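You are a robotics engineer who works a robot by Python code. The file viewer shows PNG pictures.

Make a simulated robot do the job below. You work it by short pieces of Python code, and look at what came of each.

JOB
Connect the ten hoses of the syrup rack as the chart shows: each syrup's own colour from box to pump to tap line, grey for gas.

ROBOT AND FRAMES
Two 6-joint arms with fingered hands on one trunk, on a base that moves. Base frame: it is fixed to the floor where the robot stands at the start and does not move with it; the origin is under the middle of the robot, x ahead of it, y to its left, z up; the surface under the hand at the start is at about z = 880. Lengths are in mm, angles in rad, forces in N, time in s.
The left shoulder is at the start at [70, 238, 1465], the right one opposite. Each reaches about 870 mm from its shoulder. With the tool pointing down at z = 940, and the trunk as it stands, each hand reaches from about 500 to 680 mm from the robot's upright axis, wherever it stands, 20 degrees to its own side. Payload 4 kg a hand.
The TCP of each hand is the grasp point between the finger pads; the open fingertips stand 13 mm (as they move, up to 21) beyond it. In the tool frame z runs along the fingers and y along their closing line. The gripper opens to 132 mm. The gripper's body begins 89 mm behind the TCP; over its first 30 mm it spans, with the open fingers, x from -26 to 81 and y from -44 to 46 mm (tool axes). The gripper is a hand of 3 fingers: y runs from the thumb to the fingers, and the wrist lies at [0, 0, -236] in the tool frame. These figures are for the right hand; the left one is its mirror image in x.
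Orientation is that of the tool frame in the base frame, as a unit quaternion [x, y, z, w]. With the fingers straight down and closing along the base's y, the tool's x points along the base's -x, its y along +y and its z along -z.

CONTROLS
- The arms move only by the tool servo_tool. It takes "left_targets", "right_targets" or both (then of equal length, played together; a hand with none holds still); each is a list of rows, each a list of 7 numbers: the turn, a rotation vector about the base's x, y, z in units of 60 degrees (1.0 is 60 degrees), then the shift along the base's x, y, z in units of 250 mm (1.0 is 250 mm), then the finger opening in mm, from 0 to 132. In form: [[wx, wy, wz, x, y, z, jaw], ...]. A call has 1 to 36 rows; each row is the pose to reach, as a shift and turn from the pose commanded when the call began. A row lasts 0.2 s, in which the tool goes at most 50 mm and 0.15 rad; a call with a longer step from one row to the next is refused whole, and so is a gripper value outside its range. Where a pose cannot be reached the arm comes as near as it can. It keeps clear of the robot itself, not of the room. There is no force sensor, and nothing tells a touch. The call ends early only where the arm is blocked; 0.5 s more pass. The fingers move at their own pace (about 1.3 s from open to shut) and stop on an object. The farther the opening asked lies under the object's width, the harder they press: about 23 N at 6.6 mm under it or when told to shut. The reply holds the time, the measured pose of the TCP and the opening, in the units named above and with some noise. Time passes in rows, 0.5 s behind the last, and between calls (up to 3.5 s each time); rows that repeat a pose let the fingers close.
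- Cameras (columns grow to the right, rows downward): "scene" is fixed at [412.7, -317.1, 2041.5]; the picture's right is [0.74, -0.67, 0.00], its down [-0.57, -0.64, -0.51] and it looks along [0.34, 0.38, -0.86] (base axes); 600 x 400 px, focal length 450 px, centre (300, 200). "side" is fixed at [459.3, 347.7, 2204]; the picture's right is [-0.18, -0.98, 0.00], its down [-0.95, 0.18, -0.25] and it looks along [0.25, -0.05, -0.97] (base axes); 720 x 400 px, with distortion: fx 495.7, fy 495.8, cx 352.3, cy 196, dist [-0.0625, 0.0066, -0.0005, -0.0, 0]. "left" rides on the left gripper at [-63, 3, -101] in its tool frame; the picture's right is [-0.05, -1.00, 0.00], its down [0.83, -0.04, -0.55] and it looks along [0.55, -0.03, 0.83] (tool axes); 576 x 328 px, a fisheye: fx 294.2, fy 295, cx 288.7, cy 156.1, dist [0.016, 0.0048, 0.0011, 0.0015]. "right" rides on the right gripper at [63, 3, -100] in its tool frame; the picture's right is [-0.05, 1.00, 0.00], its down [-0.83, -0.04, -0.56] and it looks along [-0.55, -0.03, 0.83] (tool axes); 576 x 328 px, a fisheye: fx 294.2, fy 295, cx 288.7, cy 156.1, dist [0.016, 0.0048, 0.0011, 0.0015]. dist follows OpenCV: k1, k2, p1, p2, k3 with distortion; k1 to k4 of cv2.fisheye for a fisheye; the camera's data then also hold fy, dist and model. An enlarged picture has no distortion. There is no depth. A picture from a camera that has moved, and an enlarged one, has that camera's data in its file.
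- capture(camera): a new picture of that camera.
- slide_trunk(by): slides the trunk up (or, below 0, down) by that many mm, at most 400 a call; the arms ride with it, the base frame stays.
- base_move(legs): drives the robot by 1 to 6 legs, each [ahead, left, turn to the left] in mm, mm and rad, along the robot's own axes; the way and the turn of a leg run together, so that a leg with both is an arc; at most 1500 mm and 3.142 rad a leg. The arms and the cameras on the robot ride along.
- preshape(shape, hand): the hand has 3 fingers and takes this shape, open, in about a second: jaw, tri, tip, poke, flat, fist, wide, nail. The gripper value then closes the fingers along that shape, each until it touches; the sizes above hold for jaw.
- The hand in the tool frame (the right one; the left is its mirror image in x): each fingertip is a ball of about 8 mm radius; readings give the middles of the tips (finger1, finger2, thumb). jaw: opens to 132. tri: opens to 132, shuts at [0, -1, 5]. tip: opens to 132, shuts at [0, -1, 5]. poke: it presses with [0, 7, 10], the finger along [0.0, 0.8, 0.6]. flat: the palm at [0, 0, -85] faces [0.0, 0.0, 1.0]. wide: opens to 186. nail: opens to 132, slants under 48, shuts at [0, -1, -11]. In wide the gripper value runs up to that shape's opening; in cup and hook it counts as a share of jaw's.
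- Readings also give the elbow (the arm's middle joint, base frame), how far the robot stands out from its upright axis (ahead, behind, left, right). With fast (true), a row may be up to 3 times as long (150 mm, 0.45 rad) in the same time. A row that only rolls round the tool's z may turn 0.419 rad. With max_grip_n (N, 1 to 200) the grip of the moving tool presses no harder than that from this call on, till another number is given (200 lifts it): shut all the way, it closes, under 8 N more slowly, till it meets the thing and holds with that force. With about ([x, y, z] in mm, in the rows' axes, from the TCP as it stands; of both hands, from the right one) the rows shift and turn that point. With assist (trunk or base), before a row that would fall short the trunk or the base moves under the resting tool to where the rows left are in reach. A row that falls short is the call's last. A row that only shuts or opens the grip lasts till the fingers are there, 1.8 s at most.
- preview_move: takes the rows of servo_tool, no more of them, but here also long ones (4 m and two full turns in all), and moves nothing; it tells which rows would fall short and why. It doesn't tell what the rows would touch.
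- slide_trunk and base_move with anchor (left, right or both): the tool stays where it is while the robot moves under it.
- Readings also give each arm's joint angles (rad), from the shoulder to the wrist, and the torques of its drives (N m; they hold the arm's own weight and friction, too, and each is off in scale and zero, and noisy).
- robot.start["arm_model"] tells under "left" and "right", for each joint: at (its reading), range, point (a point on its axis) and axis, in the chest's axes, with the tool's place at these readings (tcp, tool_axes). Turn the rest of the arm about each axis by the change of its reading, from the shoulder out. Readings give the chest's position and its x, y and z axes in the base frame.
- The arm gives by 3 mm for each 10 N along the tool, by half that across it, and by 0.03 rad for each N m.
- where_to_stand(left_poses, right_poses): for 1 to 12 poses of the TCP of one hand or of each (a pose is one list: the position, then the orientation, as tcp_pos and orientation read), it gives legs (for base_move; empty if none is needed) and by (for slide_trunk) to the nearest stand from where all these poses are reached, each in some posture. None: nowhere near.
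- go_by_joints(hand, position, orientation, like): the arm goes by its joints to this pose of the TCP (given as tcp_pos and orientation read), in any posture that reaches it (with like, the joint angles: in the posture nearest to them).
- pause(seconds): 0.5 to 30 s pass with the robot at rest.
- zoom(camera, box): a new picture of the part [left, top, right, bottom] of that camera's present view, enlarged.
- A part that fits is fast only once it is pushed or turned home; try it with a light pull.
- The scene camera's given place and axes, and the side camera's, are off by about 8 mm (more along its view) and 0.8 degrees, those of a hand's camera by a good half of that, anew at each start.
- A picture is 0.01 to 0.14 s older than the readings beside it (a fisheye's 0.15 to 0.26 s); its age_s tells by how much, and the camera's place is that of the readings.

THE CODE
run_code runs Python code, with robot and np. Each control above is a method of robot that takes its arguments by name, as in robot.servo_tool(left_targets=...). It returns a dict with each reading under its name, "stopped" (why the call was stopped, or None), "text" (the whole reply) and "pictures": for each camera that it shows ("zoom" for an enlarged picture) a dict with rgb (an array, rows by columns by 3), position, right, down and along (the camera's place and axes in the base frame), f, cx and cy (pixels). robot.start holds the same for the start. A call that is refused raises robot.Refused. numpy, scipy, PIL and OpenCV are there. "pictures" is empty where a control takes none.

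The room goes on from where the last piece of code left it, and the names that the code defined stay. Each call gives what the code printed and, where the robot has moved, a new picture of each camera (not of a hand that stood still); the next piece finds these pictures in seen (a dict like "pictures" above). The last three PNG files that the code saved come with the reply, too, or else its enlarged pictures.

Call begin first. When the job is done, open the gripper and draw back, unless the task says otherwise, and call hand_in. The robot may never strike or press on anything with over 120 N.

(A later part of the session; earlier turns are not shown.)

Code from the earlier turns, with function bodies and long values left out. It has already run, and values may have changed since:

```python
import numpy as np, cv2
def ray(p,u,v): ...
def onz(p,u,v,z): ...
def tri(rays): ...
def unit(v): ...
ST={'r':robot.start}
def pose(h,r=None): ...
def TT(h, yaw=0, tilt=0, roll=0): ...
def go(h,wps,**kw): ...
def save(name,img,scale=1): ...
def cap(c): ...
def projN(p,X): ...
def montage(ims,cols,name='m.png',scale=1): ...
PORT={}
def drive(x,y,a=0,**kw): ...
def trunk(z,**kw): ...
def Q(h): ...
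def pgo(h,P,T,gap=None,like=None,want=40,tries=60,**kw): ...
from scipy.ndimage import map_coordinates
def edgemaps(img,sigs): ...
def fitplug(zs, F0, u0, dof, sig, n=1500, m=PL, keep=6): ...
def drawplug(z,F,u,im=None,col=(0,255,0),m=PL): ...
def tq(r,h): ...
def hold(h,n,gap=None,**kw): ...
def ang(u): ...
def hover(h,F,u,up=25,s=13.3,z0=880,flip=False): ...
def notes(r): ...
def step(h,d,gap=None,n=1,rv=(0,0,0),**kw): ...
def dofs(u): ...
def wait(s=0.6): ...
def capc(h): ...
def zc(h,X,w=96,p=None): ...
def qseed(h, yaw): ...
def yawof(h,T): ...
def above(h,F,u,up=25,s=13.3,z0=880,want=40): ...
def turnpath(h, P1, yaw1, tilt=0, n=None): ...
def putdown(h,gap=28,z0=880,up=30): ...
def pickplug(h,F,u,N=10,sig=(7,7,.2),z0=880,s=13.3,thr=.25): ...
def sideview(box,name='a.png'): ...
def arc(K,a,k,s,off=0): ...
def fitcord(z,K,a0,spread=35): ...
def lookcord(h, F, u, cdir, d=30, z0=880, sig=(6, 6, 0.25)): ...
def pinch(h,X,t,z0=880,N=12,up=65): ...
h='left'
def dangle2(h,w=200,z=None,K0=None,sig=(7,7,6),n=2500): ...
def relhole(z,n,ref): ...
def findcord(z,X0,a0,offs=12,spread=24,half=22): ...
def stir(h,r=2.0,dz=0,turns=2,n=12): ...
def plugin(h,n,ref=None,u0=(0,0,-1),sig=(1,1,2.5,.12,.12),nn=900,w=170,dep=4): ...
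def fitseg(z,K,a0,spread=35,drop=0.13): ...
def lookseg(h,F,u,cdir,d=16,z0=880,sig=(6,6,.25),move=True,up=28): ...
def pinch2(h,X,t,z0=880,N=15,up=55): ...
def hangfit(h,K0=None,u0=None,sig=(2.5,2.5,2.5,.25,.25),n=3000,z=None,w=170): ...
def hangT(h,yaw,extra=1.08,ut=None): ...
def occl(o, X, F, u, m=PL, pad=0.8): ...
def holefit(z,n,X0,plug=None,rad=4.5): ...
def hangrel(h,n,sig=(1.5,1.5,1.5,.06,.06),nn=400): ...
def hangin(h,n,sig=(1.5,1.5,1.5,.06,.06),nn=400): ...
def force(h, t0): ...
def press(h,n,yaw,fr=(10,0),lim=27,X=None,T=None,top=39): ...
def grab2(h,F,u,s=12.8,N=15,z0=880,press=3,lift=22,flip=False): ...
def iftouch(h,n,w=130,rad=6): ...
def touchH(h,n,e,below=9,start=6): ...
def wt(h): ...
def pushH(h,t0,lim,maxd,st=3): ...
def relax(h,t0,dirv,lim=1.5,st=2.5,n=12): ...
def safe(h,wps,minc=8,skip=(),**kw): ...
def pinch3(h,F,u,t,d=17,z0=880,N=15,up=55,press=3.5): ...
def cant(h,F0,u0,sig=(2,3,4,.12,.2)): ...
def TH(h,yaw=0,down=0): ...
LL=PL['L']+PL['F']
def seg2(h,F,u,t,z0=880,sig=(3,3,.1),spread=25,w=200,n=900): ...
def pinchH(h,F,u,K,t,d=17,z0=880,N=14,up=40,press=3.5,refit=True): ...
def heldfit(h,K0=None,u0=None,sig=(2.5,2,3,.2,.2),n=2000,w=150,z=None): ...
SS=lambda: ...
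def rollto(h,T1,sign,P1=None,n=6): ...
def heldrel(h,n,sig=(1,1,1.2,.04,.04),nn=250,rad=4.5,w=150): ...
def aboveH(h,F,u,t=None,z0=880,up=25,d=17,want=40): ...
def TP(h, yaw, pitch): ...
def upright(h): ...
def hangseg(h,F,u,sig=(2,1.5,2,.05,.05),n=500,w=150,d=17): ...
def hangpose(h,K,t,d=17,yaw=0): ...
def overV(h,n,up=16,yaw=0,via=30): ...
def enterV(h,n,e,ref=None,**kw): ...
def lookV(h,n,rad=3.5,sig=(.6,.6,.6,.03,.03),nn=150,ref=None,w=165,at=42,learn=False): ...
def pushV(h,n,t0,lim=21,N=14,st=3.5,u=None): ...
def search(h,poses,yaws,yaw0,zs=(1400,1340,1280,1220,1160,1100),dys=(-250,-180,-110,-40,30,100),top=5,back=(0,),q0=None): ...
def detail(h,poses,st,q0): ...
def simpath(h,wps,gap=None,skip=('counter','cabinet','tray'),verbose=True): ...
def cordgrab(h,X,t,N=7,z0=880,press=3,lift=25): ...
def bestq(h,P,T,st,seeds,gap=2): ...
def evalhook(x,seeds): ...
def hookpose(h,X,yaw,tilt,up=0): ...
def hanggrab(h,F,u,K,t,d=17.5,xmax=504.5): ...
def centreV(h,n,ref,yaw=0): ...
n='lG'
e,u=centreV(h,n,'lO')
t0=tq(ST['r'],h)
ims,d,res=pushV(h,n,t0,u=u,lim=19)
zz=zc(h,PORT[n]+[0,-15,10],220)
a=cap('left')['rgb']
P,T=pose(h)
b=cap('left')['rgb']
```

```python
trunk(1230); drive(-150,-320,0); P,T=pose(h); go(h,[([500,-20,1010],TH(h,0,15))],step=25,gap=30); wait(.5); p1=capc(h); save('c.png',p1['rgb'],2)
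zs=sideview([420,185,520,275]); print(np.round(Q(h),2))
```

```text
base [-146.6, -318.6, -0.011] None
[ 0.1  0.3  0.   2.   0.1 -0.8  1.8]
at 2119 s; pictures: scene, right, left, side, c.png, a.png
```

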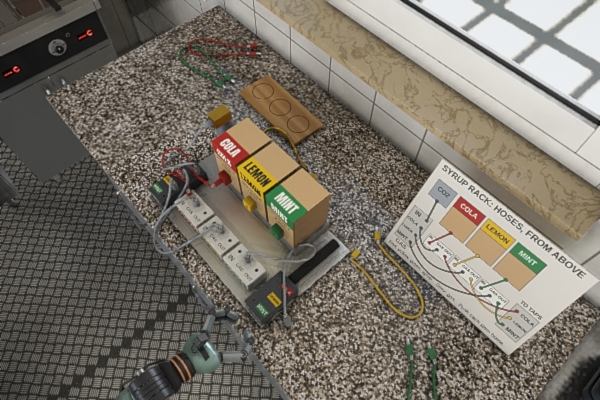

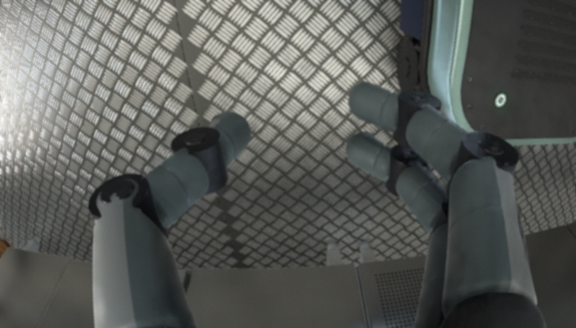

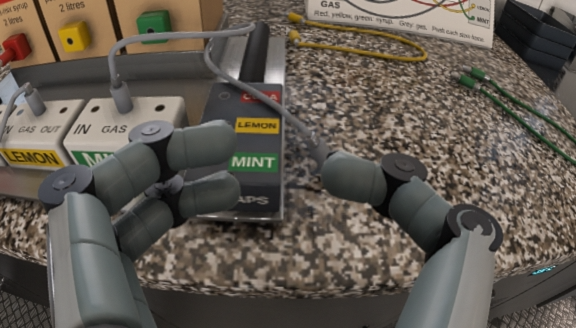

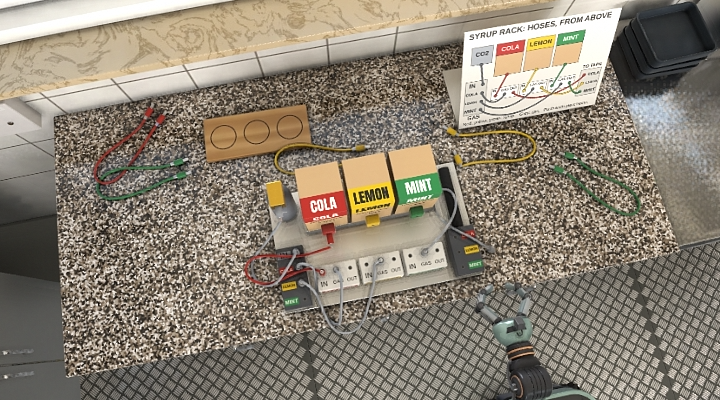

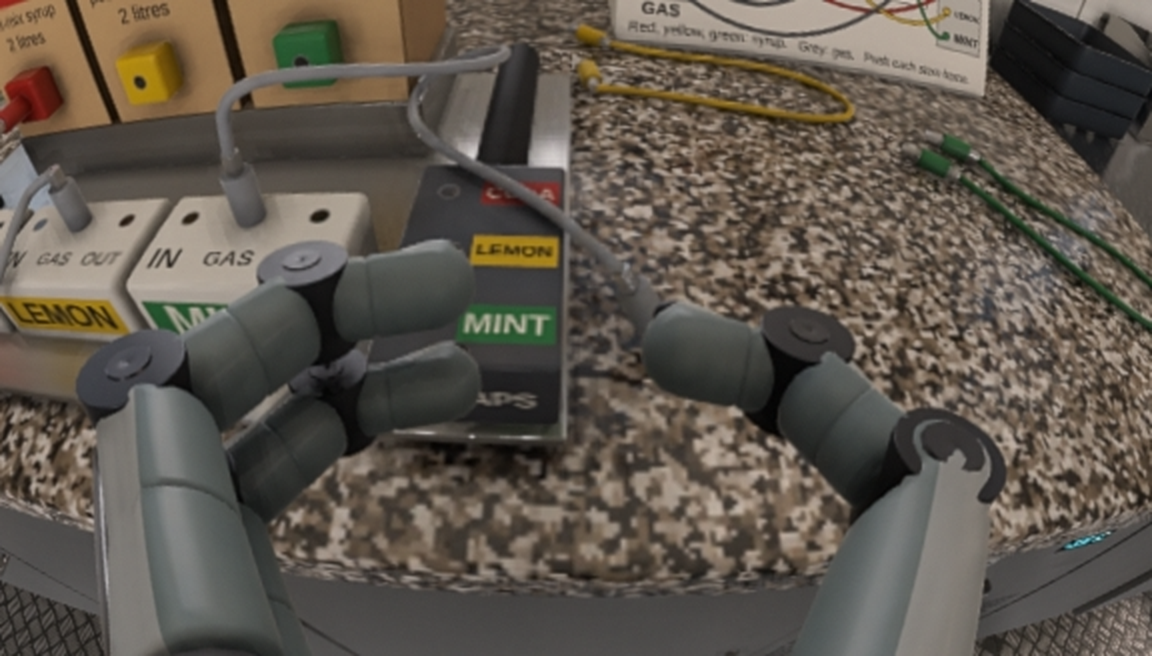

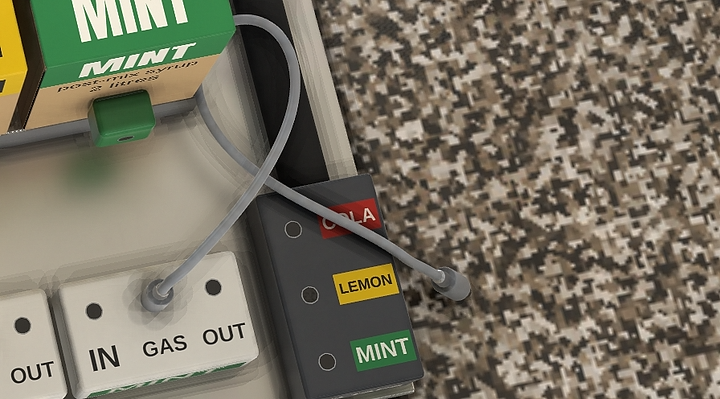

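```python
print(tri([ray(zs,440,276),ray(p1,622/2,267/2)]),onz(zs,398,252,935),onz(zs,350,224,935),onz(p1,565/2,222/2,935))
trunk(1440); drive(60,-320,0); print(pose(h)[0])
Xc=onz(zs,405,257,935); tc=unit(onz(zs,350,224,935)-onz(zs,440,276,935)); print(Xc,ang(tc))
P,T=hover(h,Xc,tc,45,0,931); pgo(h,P,T,gap=20,like=qseed(h,ang(tc)),want=30); wait(.5); p2=capc(h); save('c.png',p2['rgb'],2)
```

```text
(array([598.7, -46. , 924.9]), [1.14, 1.14]) [616.4 -23.1 935. ] [638.1   0.8 935. ] [613.8 -20.2 935. ]
base [62.5, -316.5, -0.014] None
[ 711.   -23.9 1215.6]
[612.7 -26.5 935. ] 48.0370389161458
at 2130 s; pictures: scene, right, left, side, c.png
```

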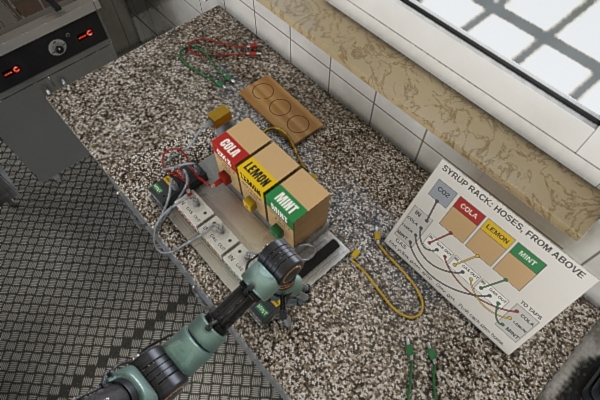

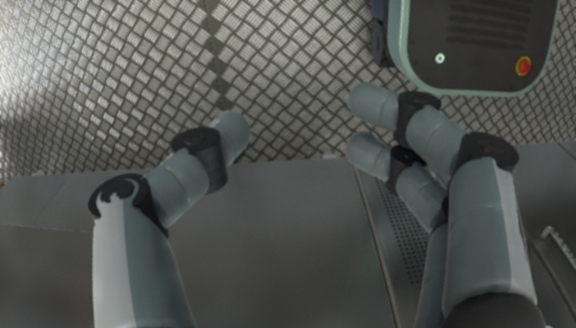

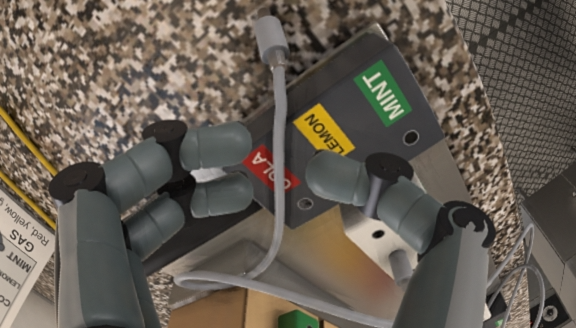

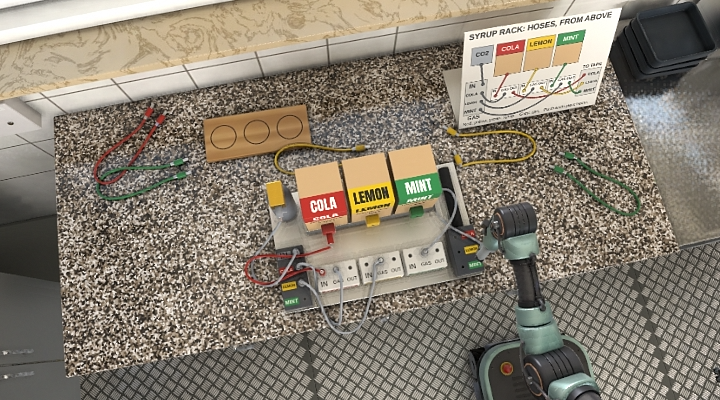

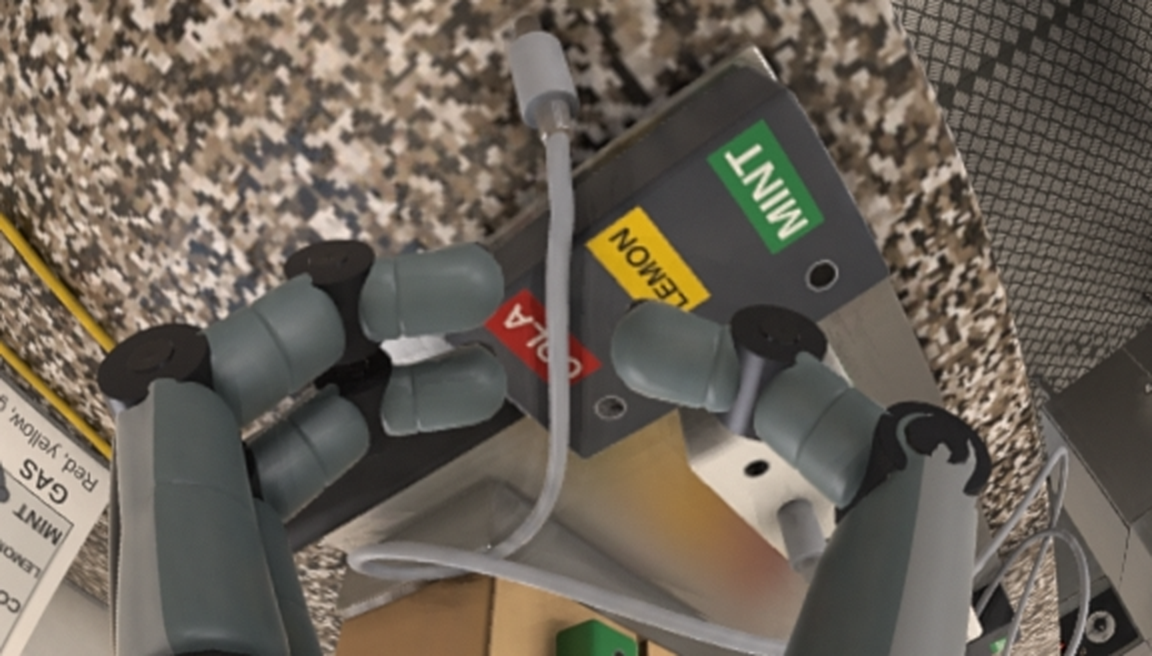

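```python
X0=onz(p2,279,168,934); print(X0,onz(p2,381,25,931),onz(p2,410,137,931),PORT['tM'])
X,t,sc,im=findcord(zc(h,X0,150),X0,47,offs=5,spread=9,half=16)
P,T=hover(h,X,t,16,0,931); go(h,[(P,T)],gap=16,step=12); wait(.5)
X,t,sc,im=findcord(zc(h,X,150),X,ang(t),offs=4,spread=6,half=16); save('a.png',im)
cordgrab(h,X,t,N=10,z0=931,press=2,lift=25); save('c.png',cap('left')['rgb'])
```

```text
[635.3  -1.9 934. ] [544.7 -34.2 931. ] [563.   31.4 931. ] [560.5  31.6 930.9]
findcord [635.3  -1.8 934. ] 51 0.62
findcord [635.3  -1.9 934. ] 51 0.59
down at 926.0 [[-11.9, 4.7, -11.0], [11.5, 4.6, -10.1], [0.3, -10.8, -11.7]]
at 2138 s; pictures: scene, left, side, a.png, c.png
```

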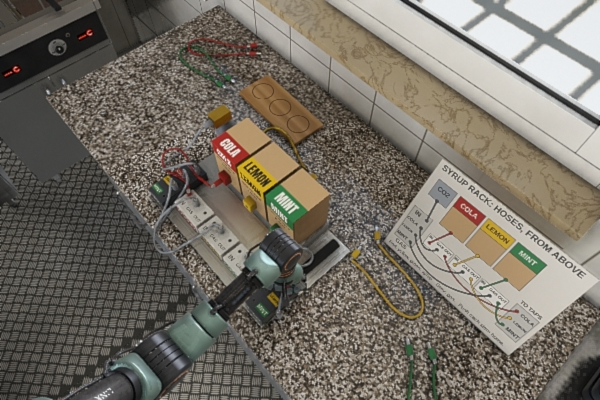

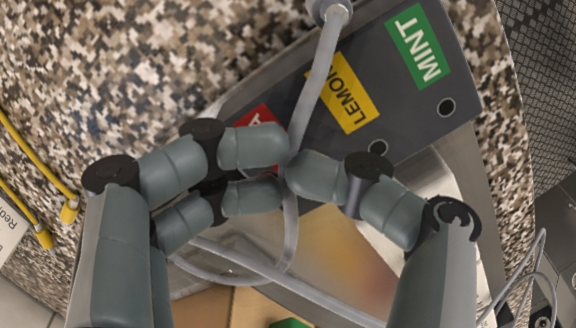

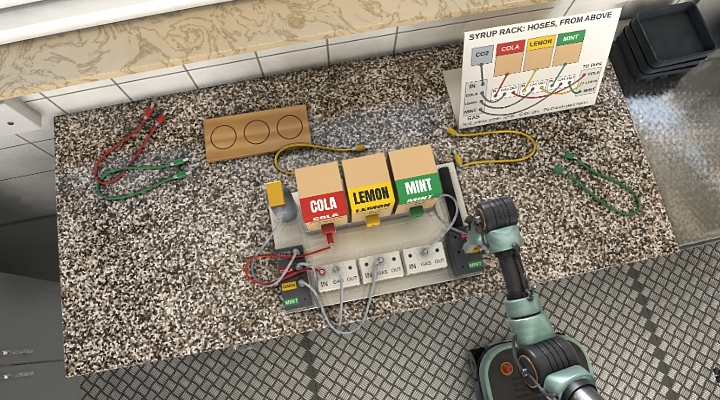

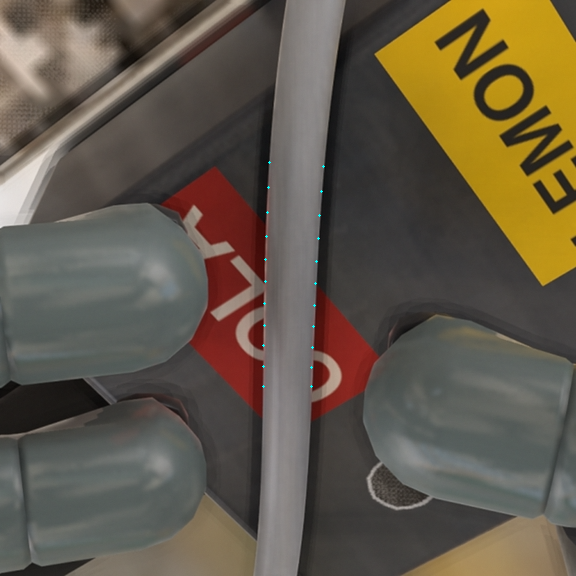

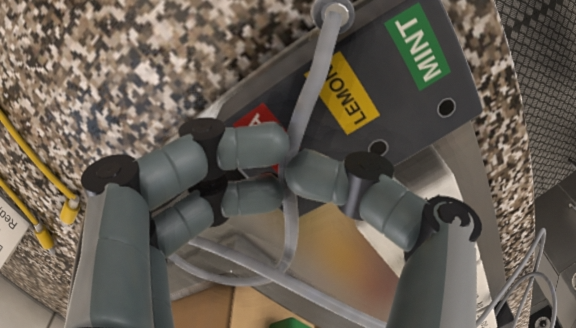

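```python
P,T=pose(h); go(h,[(P+[-25,-15,25],T)],step=10); ims=[]
for bx in (-30,-110):
    drive(bx,-300,0); ims.append(sideview([390,170,560,340])['rgb']); ims.append(cap('left')['rgb'])
print(pose(h)[0]); montage(ims,2,'a.png')
```

```text
base [-37.6, -304.7, -0.015] None
base [-107.4, -298.9, -0.015] None
[440.7   3.8 976.8]
at 2149 s; pictures: scene, right, left, side, a.png
```

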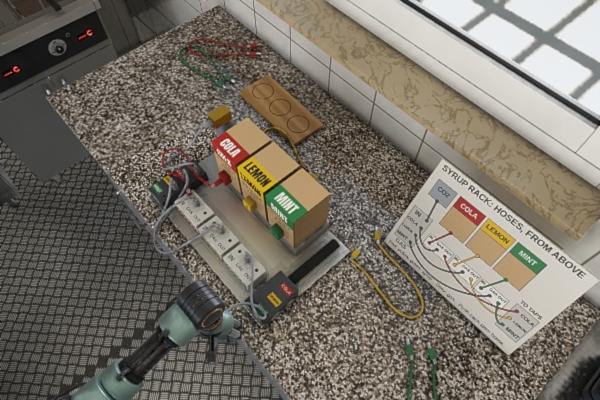

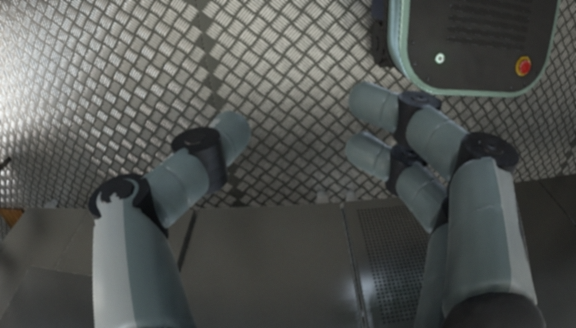

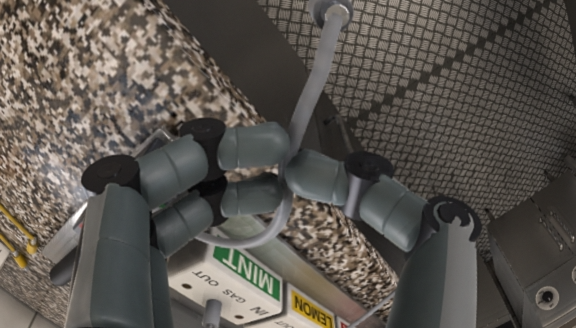

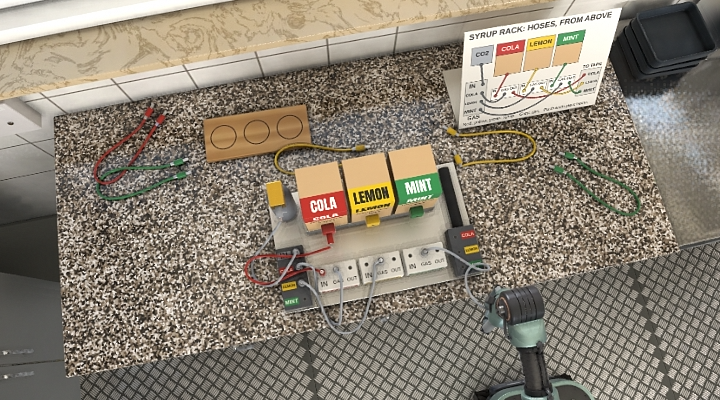

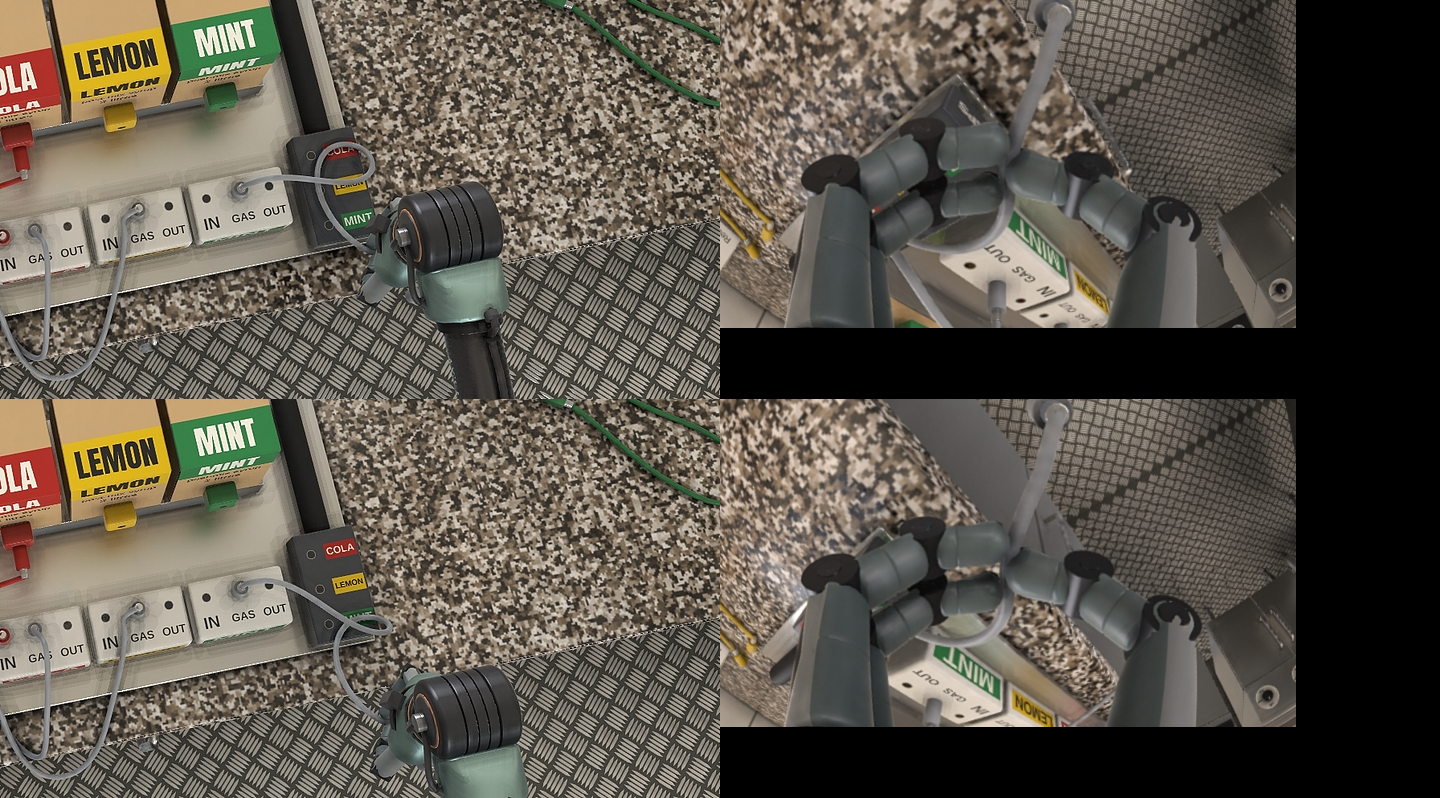

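```python
drive(-190,-190,0); ims=[sideview([360,210,530,380])['rgb']]; print(pose(h)[0])
P,T=pose(h); wps=[([360,125,940],TT(h,15,0))]; simpath(h,wps); go(h,wps,step=12); ims.append(sideview([360,210,530,380])['rgb'])
trunk(1340); P,T=pose(h); go(h,[([395,125,P[2]],TT(h,10,0))],step=12); trunk(1290); print(pose(h)[0]); ims.append(cap('left')['rgb']); montage(ims,2,'a.png')
```

```text
base [-191.9, -190.9, -0.008] None
[361.6 113.9 975.9]
simpath margin 0.22 jump 0.09 clear (150.9, 'taps', [12.0, 45.0, -38.0]) end [0.45, 0.19, 0.0, 1.23, 0.18, -1.69, -1.36]
[394.3 124.5 790.8]
at 2161 s; pictures: scene, right, left, side, a.png
```

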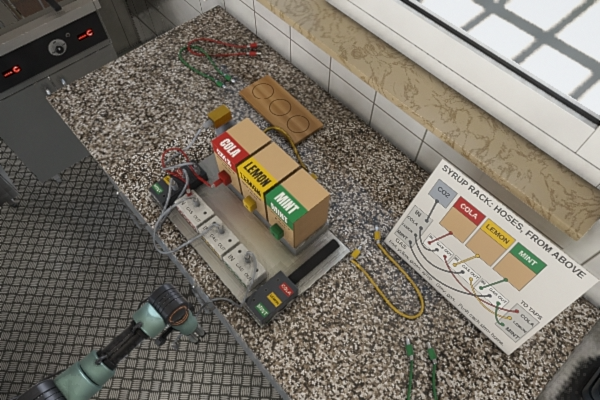

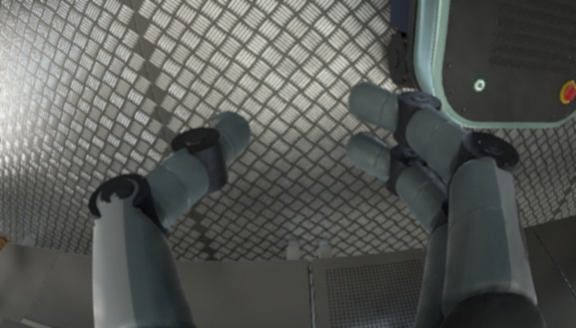

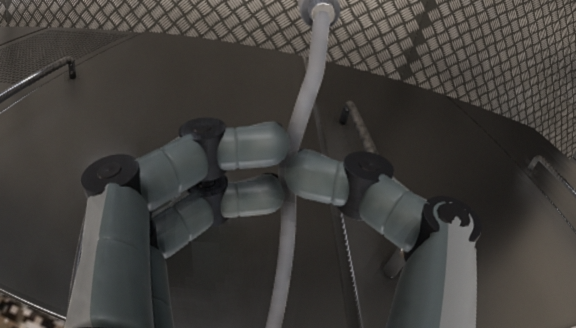

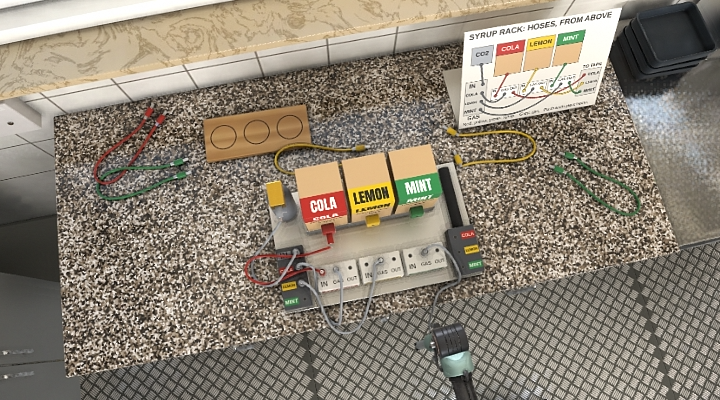

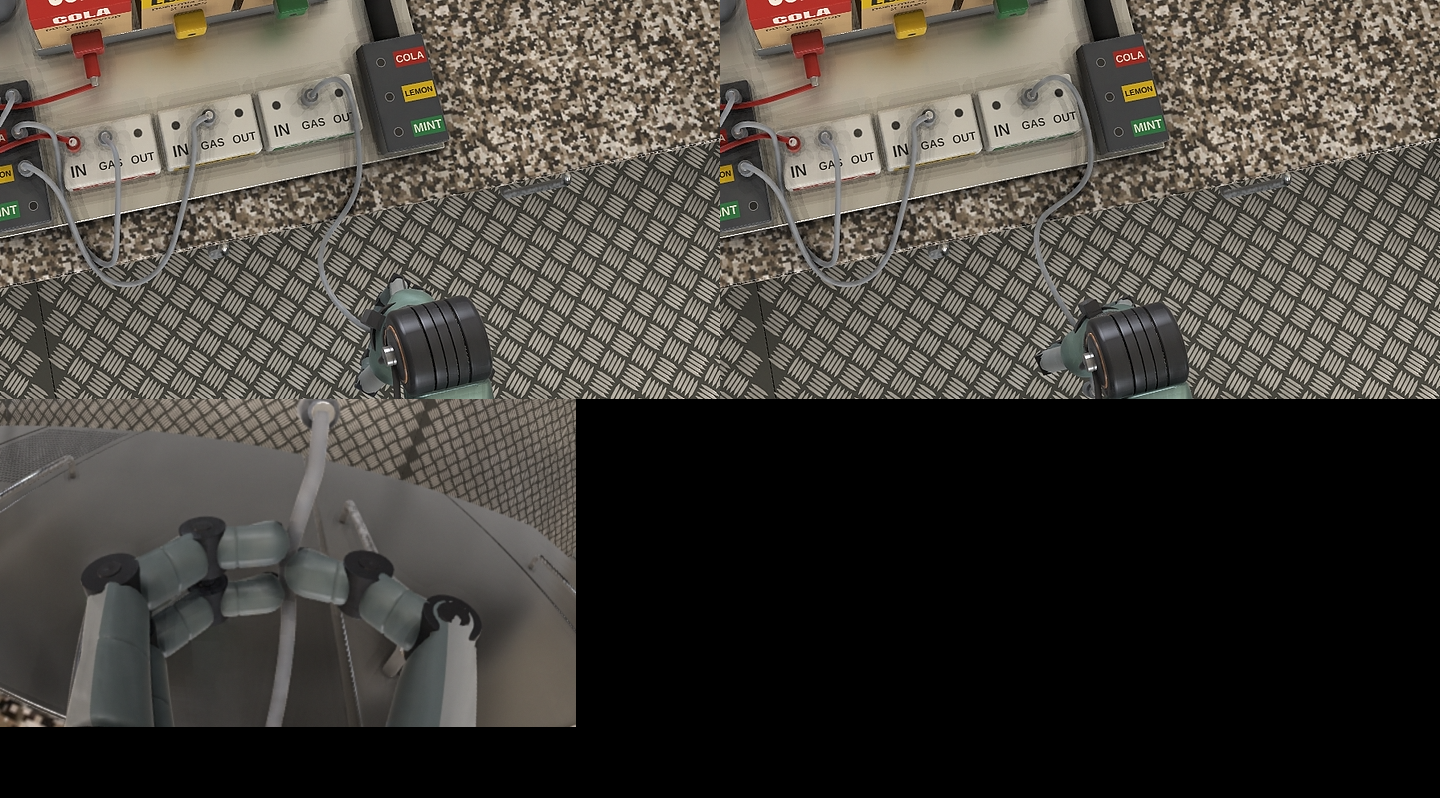

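```python
P,T=pose(h); wps=[([415,110,770],TT(h,5,25)),([440,100,735],TT(h,0,50))]; print(simpath(h,wps,skip=('handles',)))
trunk(1200,anchor='left'); print(simpath(h,wps,skip=('handles',))); go(h,wps,step=10); ims=[cap('left')['rgb']]
hold(h,5,gap=70); wait(1.5); ims.append(cap('left')['rgb']); P,T=pose(h); go(h,[(P+[-50,0,10],T)],step=15); wait(.5); ims.append(cap('left')['rgb']); montage(ims,2,'a.png')
```

```text
simpath margin 0.26 jump 0.13 clear (37.8, 'cabinet', [12.0, 8.0, 4.0]) end [0.14, 0.14, 0.0, 1.22, 0.19, -0.5, -1.64]
(np.float64(0.25506977136829906), 37.8)
simpath margin 0.19 jump 0.13 clear (37.9, 'cabinet', [12.0, 8.0, 4.0]) end [0.1, 0.17, 0.0, 1.55, 0.16, -0.78, -1.56]
(np.float64(0.1898928943177105), 37.9)
at 2176 s; pictures: scene, right, left, side, a.png
```

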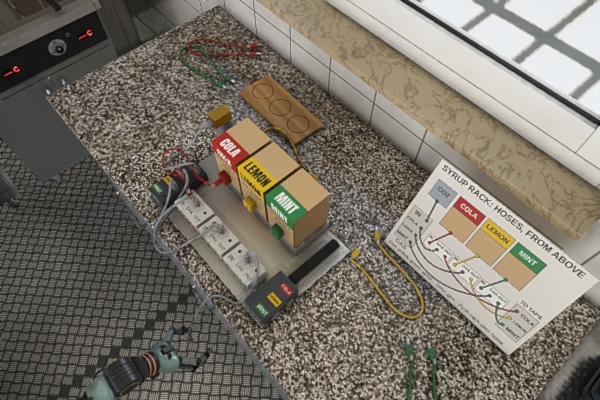

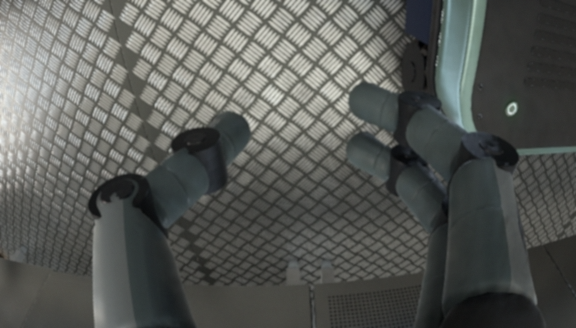

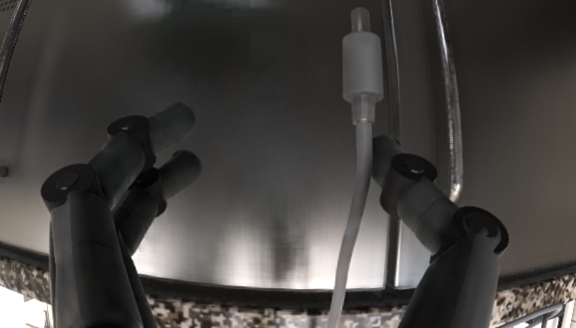

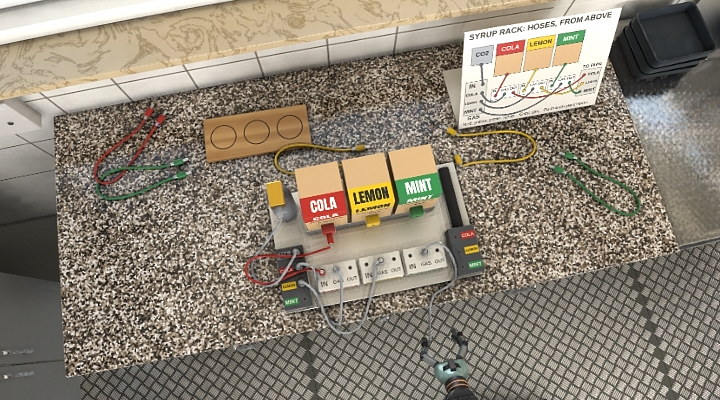

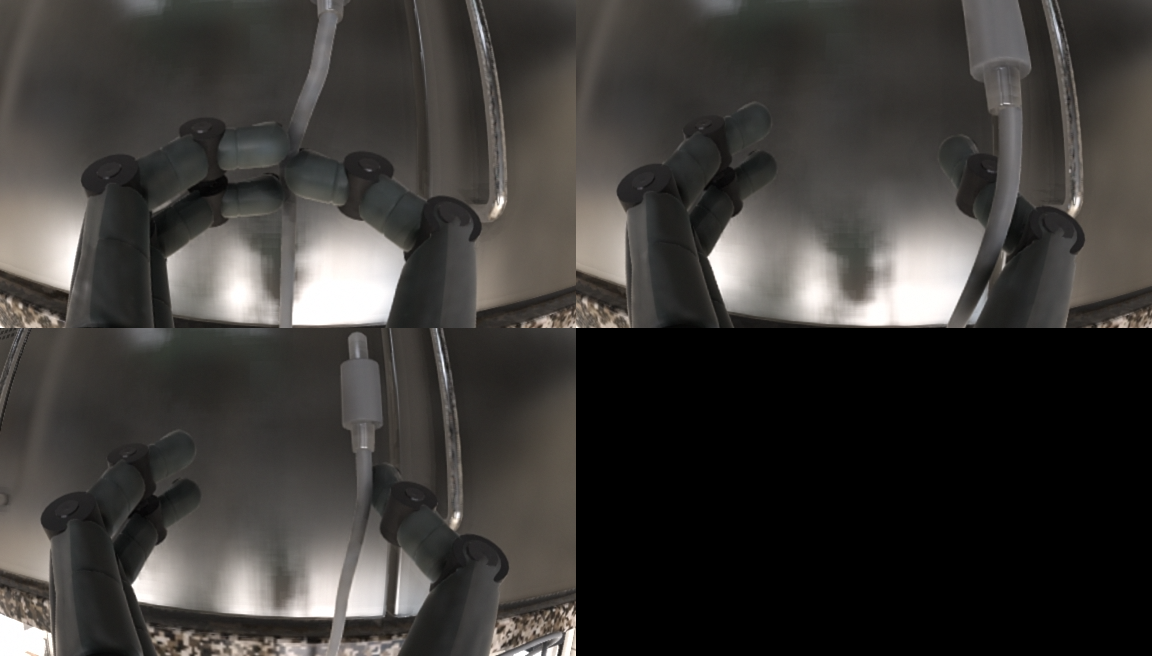

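```python
P,T=pose(h); go(h,[(P+[0,12,0],T),(P+[-45,15,5],T)],step=10); drive(-235,-170,0); wait(1.5); p1=capc(h); save('c.png',p1['rgb'],2); z=sideview([360,210,530,380]); print(pose(h)[0])
```

```text
base [-232.6, -170.3, -0.016] None
[300.6 138.1 749.8]
at 2181 s; pictures: scene, right, left, side, c.png, a.png
```

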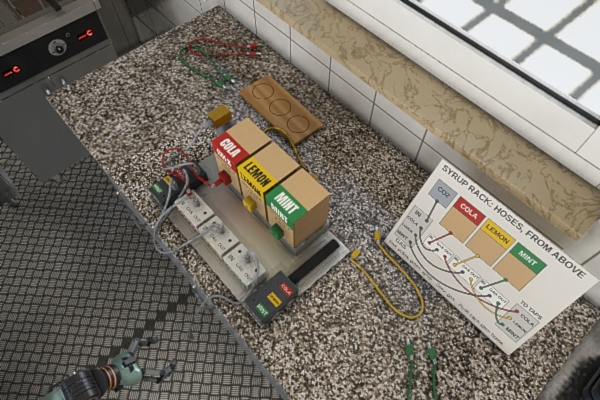

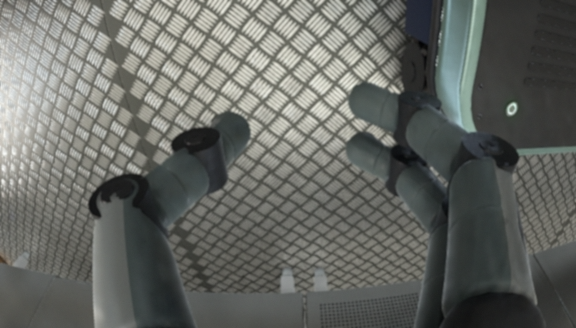

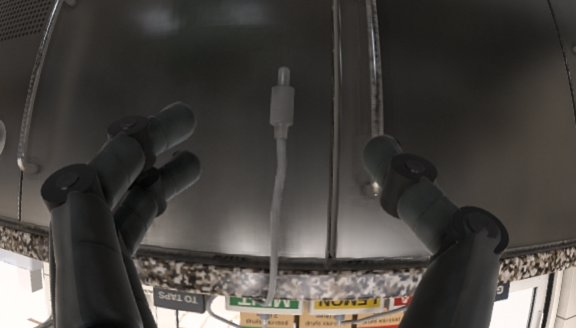

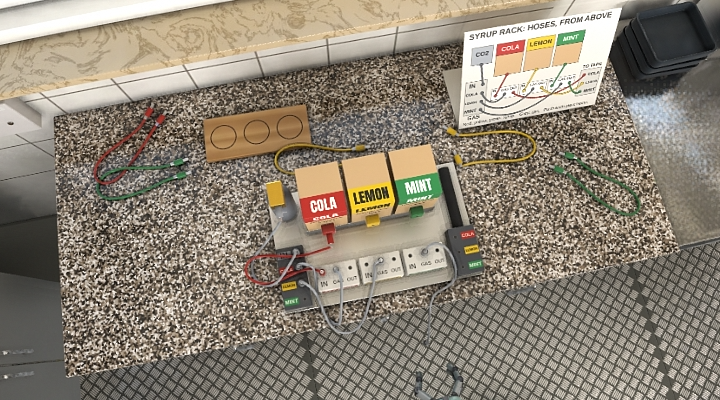

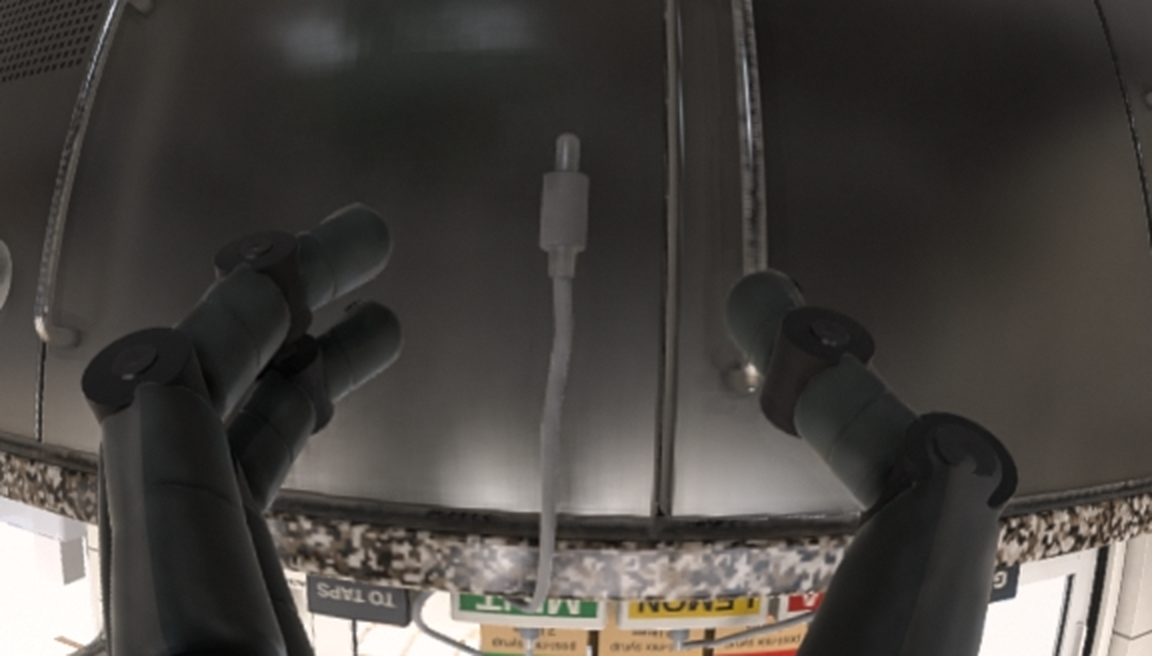

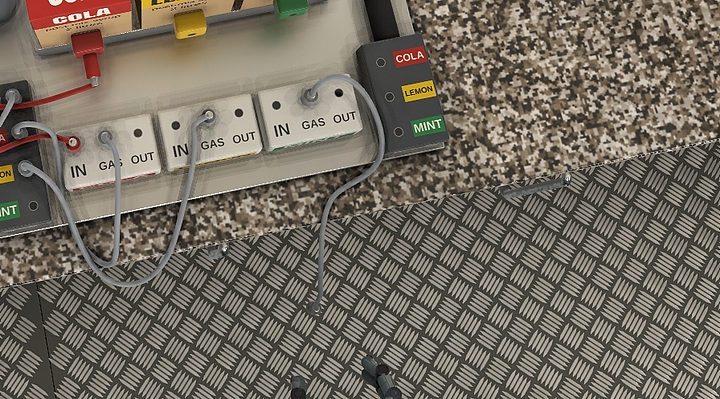

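```python
Kh,er=tri([ray(z,318,301),ray(p1,281,139)]); print(Kh,er)
print(tri([ray(z,323,240),ray(p1,276,215)]))
P,T=pose(h); wps=[([300,135,Kh[2]+20],TT(h,0,75))]; go(h,wps,gap=24,step=20)
wps=rollto(h,TH(h,0,10),-1,[305,135,Kh[2]+25]); print(simpath(h,wps)); go(h,wps,step=30); trunk(1010,anchor='left'); 
go(h,[([Kh[0]-40,Kh[1],Kh[2]+30],TH(h))],step=12); wait(.5); p2=capc(h); save('c.png',p2['rgb'],2); print(np.round(Q(h),2))
```

```text
[391.  135.7 727.6] [2.87, 2.87]
(array([462.4, 128.5, 788.3]), [8.59, 8.59])
no IK at [303.7 135.3 751. ]
None
PREVIEW: left hand would fall short: row 18 (row 18: joint 6 at its end (1 is at the shoulder); short by 2.0 mm and 0.157 rad; another posture of the arm reaches the last pose; with assist the robot looks for a place from which the rows are in reach)
Traceback (most recent call last):
  File "code292", line 4, in <module>
    wps=rollto(h,TH(h,0,10),-1,[305,135,Kh[2]+25]); print(simpath(h,wps)); go(h,wps,step=30); trunk(1010,anchor='left');
                                                                           ~~^^^^^^^^^^^^^^^
RuntimeError: preview fails
at 2183 s; pictures: scene, left, side
```

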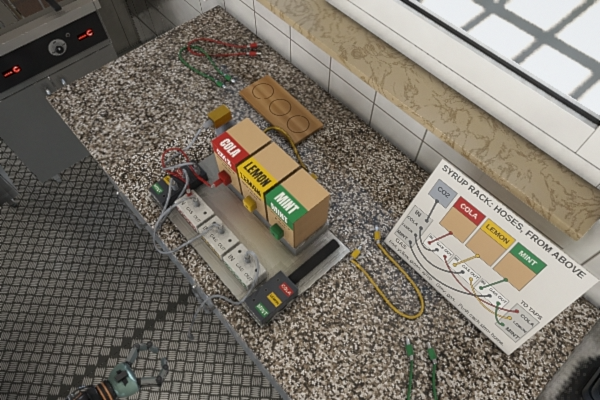

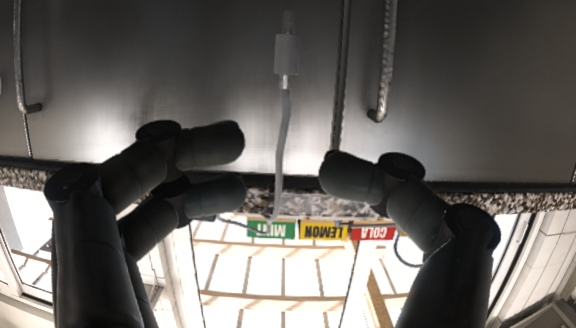

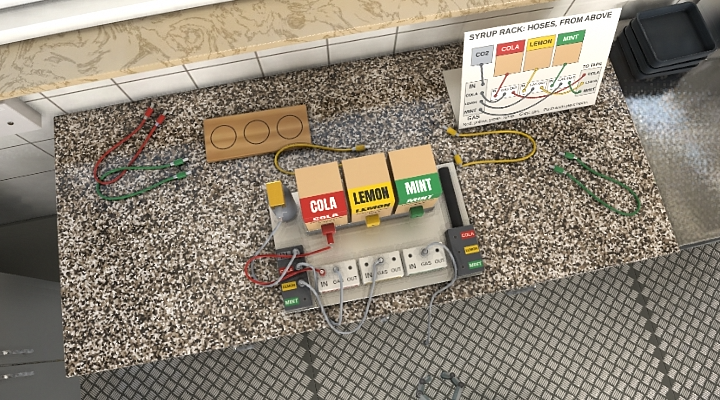

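```python
print(np.round(Q(h),2))
P,T=pose(h); go(h,[([320,135,760],TT(h,0,55))],step=20); print(np.round(Q(h),2)); trunk(1060,anchor='left'); print(np.round(Q(h),2))
wps=rollto(h,TH(h,0,30),-1,[325,135,770]); print(simpath(h,wps))
```

```text
[-0.3  0.2  0.   1.7 -0.3 -0.1 -1. ]
[-0.2  0.3  0.   1.9  0.1 -0.7 -1.4]
[-0.1  0.5  0.   2.2  0.2 -1.1 -1.2]
simpath margin 0.31 jump 0.08 clear (107.7, 'handles', [-12.0, 20.0, 4.0]) end [-0.12, 0.49, 0.0, 2.2, 0.21, -1.01, 1.92]
(np.float64(0.30853034632200593), 107.7)
at 2187 s; pictures: scene, right, left, side
```

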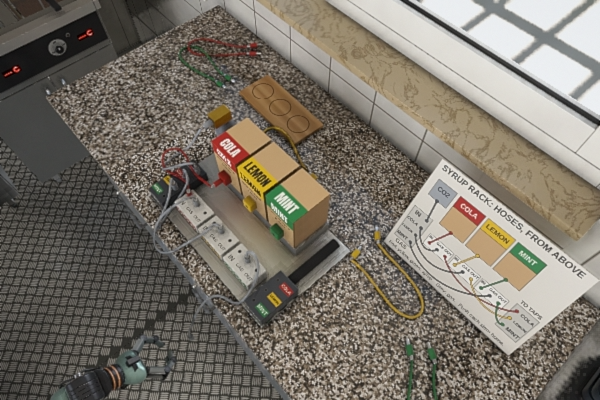

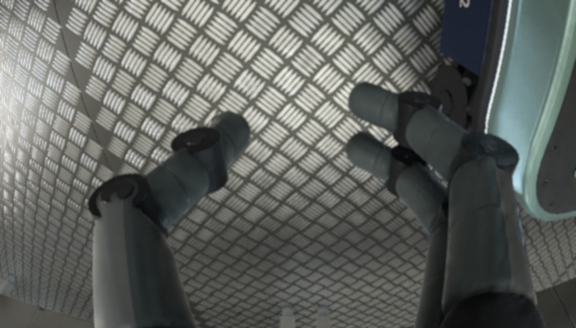

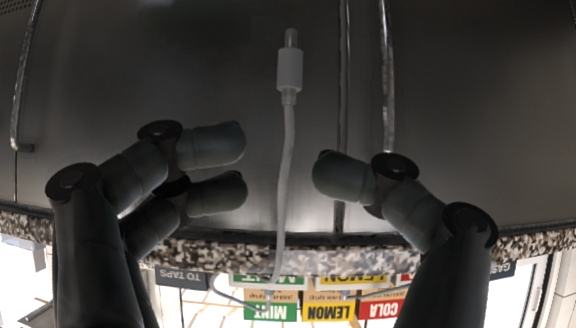

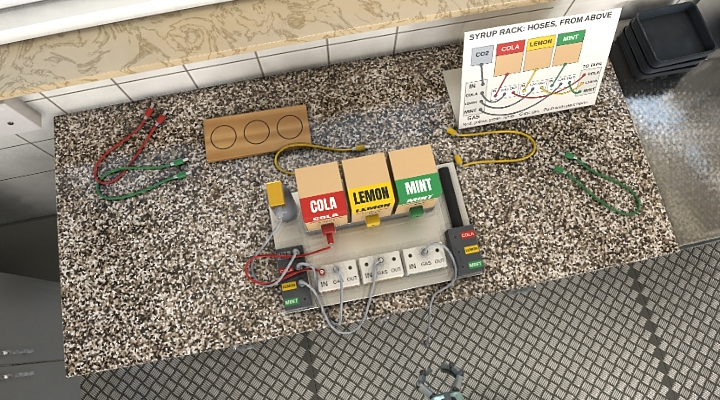

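```python
go(h,wps,step=30)
def cordscore(z,K,t,Es,ss=np.arange(5,30,1.)):
    X=K+ss[:,None]*t; nn=np.cross(X-z['position'],t); nn/=np.linalg.norm(nn,axis=1)[:,None]; v=[]
    for off in (-2.95,2.95):
        p=projN(z,X+off*nn); b=projN(z,X+off*nn+.3*t)-p; th=np.arctan2(b[:,0],-b[:,1]); co=[p[:,1]-.5,p[:,0]-.5]
        v.append(np.mean(map_coordinates(Es[0],co,order=1)*np.cos(2*th)+map_coordinates(Es[1],co,order=1)*np.sin(2*th)))
    return (min(v)+np.mean(v))/2
def twoview(h,K,u,T,back=45,dy=22,sig=(5,4,5,.06,.06)):
    V=[]; ims=[]; F=K+LL*u
    for s in (1,-1):
        go(h,[(K+T@np.array([-10,s*dy,-back+11.]),T)],step=12); wait(.8); z=zc(h,F-34*u,150)
        F,u,sc=fitplug(z,F,u,dofs(u),sig,n=1500,keep=5); sig=(2.5,2,2.5,.04,.04); K=F-LL*u; print(' K',K,u.round(2).tolist(),sc)
        ppm=z['f']/((K-z['position'])@z['along']); V.append((z,K,edgemaps(z['rgb'],[.4*ppm])[0],F,u))
    best=max(((sum(cordscore(z,Kk,unit([a,b,1]),Es) for z,Kk,Es,_,_ in V),a,b) for a in np.arange(-.9,.91,.05) for b in np.arange(-.7,.71,.025)))
    t=unit([best[1],best[2],1]); Kt,er=tri([(z['position'],unit(Kk-z['position'])) for z,Kk,_,_,_ in V]); print('t',t.round(2).tolist(),round(best[0]/2,2),'K tri',Kt,er)
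    for z,Kk,_,F,u in V:
        im=drawplug(z,F,u)
        for p in projN(z,Kk+np.arange(5,30,2.)[:,None]*t): cv2.circle(im,(int(p[0]),int(p[1])),2,(0,255,255),-1)
        ims.append(im)
    montage(ims,2,'a.png'); K=(V[0][1]+V[1][1]+2*Kt)/4
    return K+LL*u,u,K,t
F,u,K,t=twoview(h,Kh,np.array([0,0,-1.]),TH(h,0,15),back=55)
```

```text
K [385.6 136.5 723.3] [-0.05, 0.02, -1.0] 0.227
 K [385.7 138.5 723.1] [-0.02, 0.01, -1.0] 0.215
t [0.15, 0.1, 0.98] 0.24 K tri [380.4 137.5 728.1] [0.18, 0.18]
at 2198 s; pictures: scene, left, side, a.png
```

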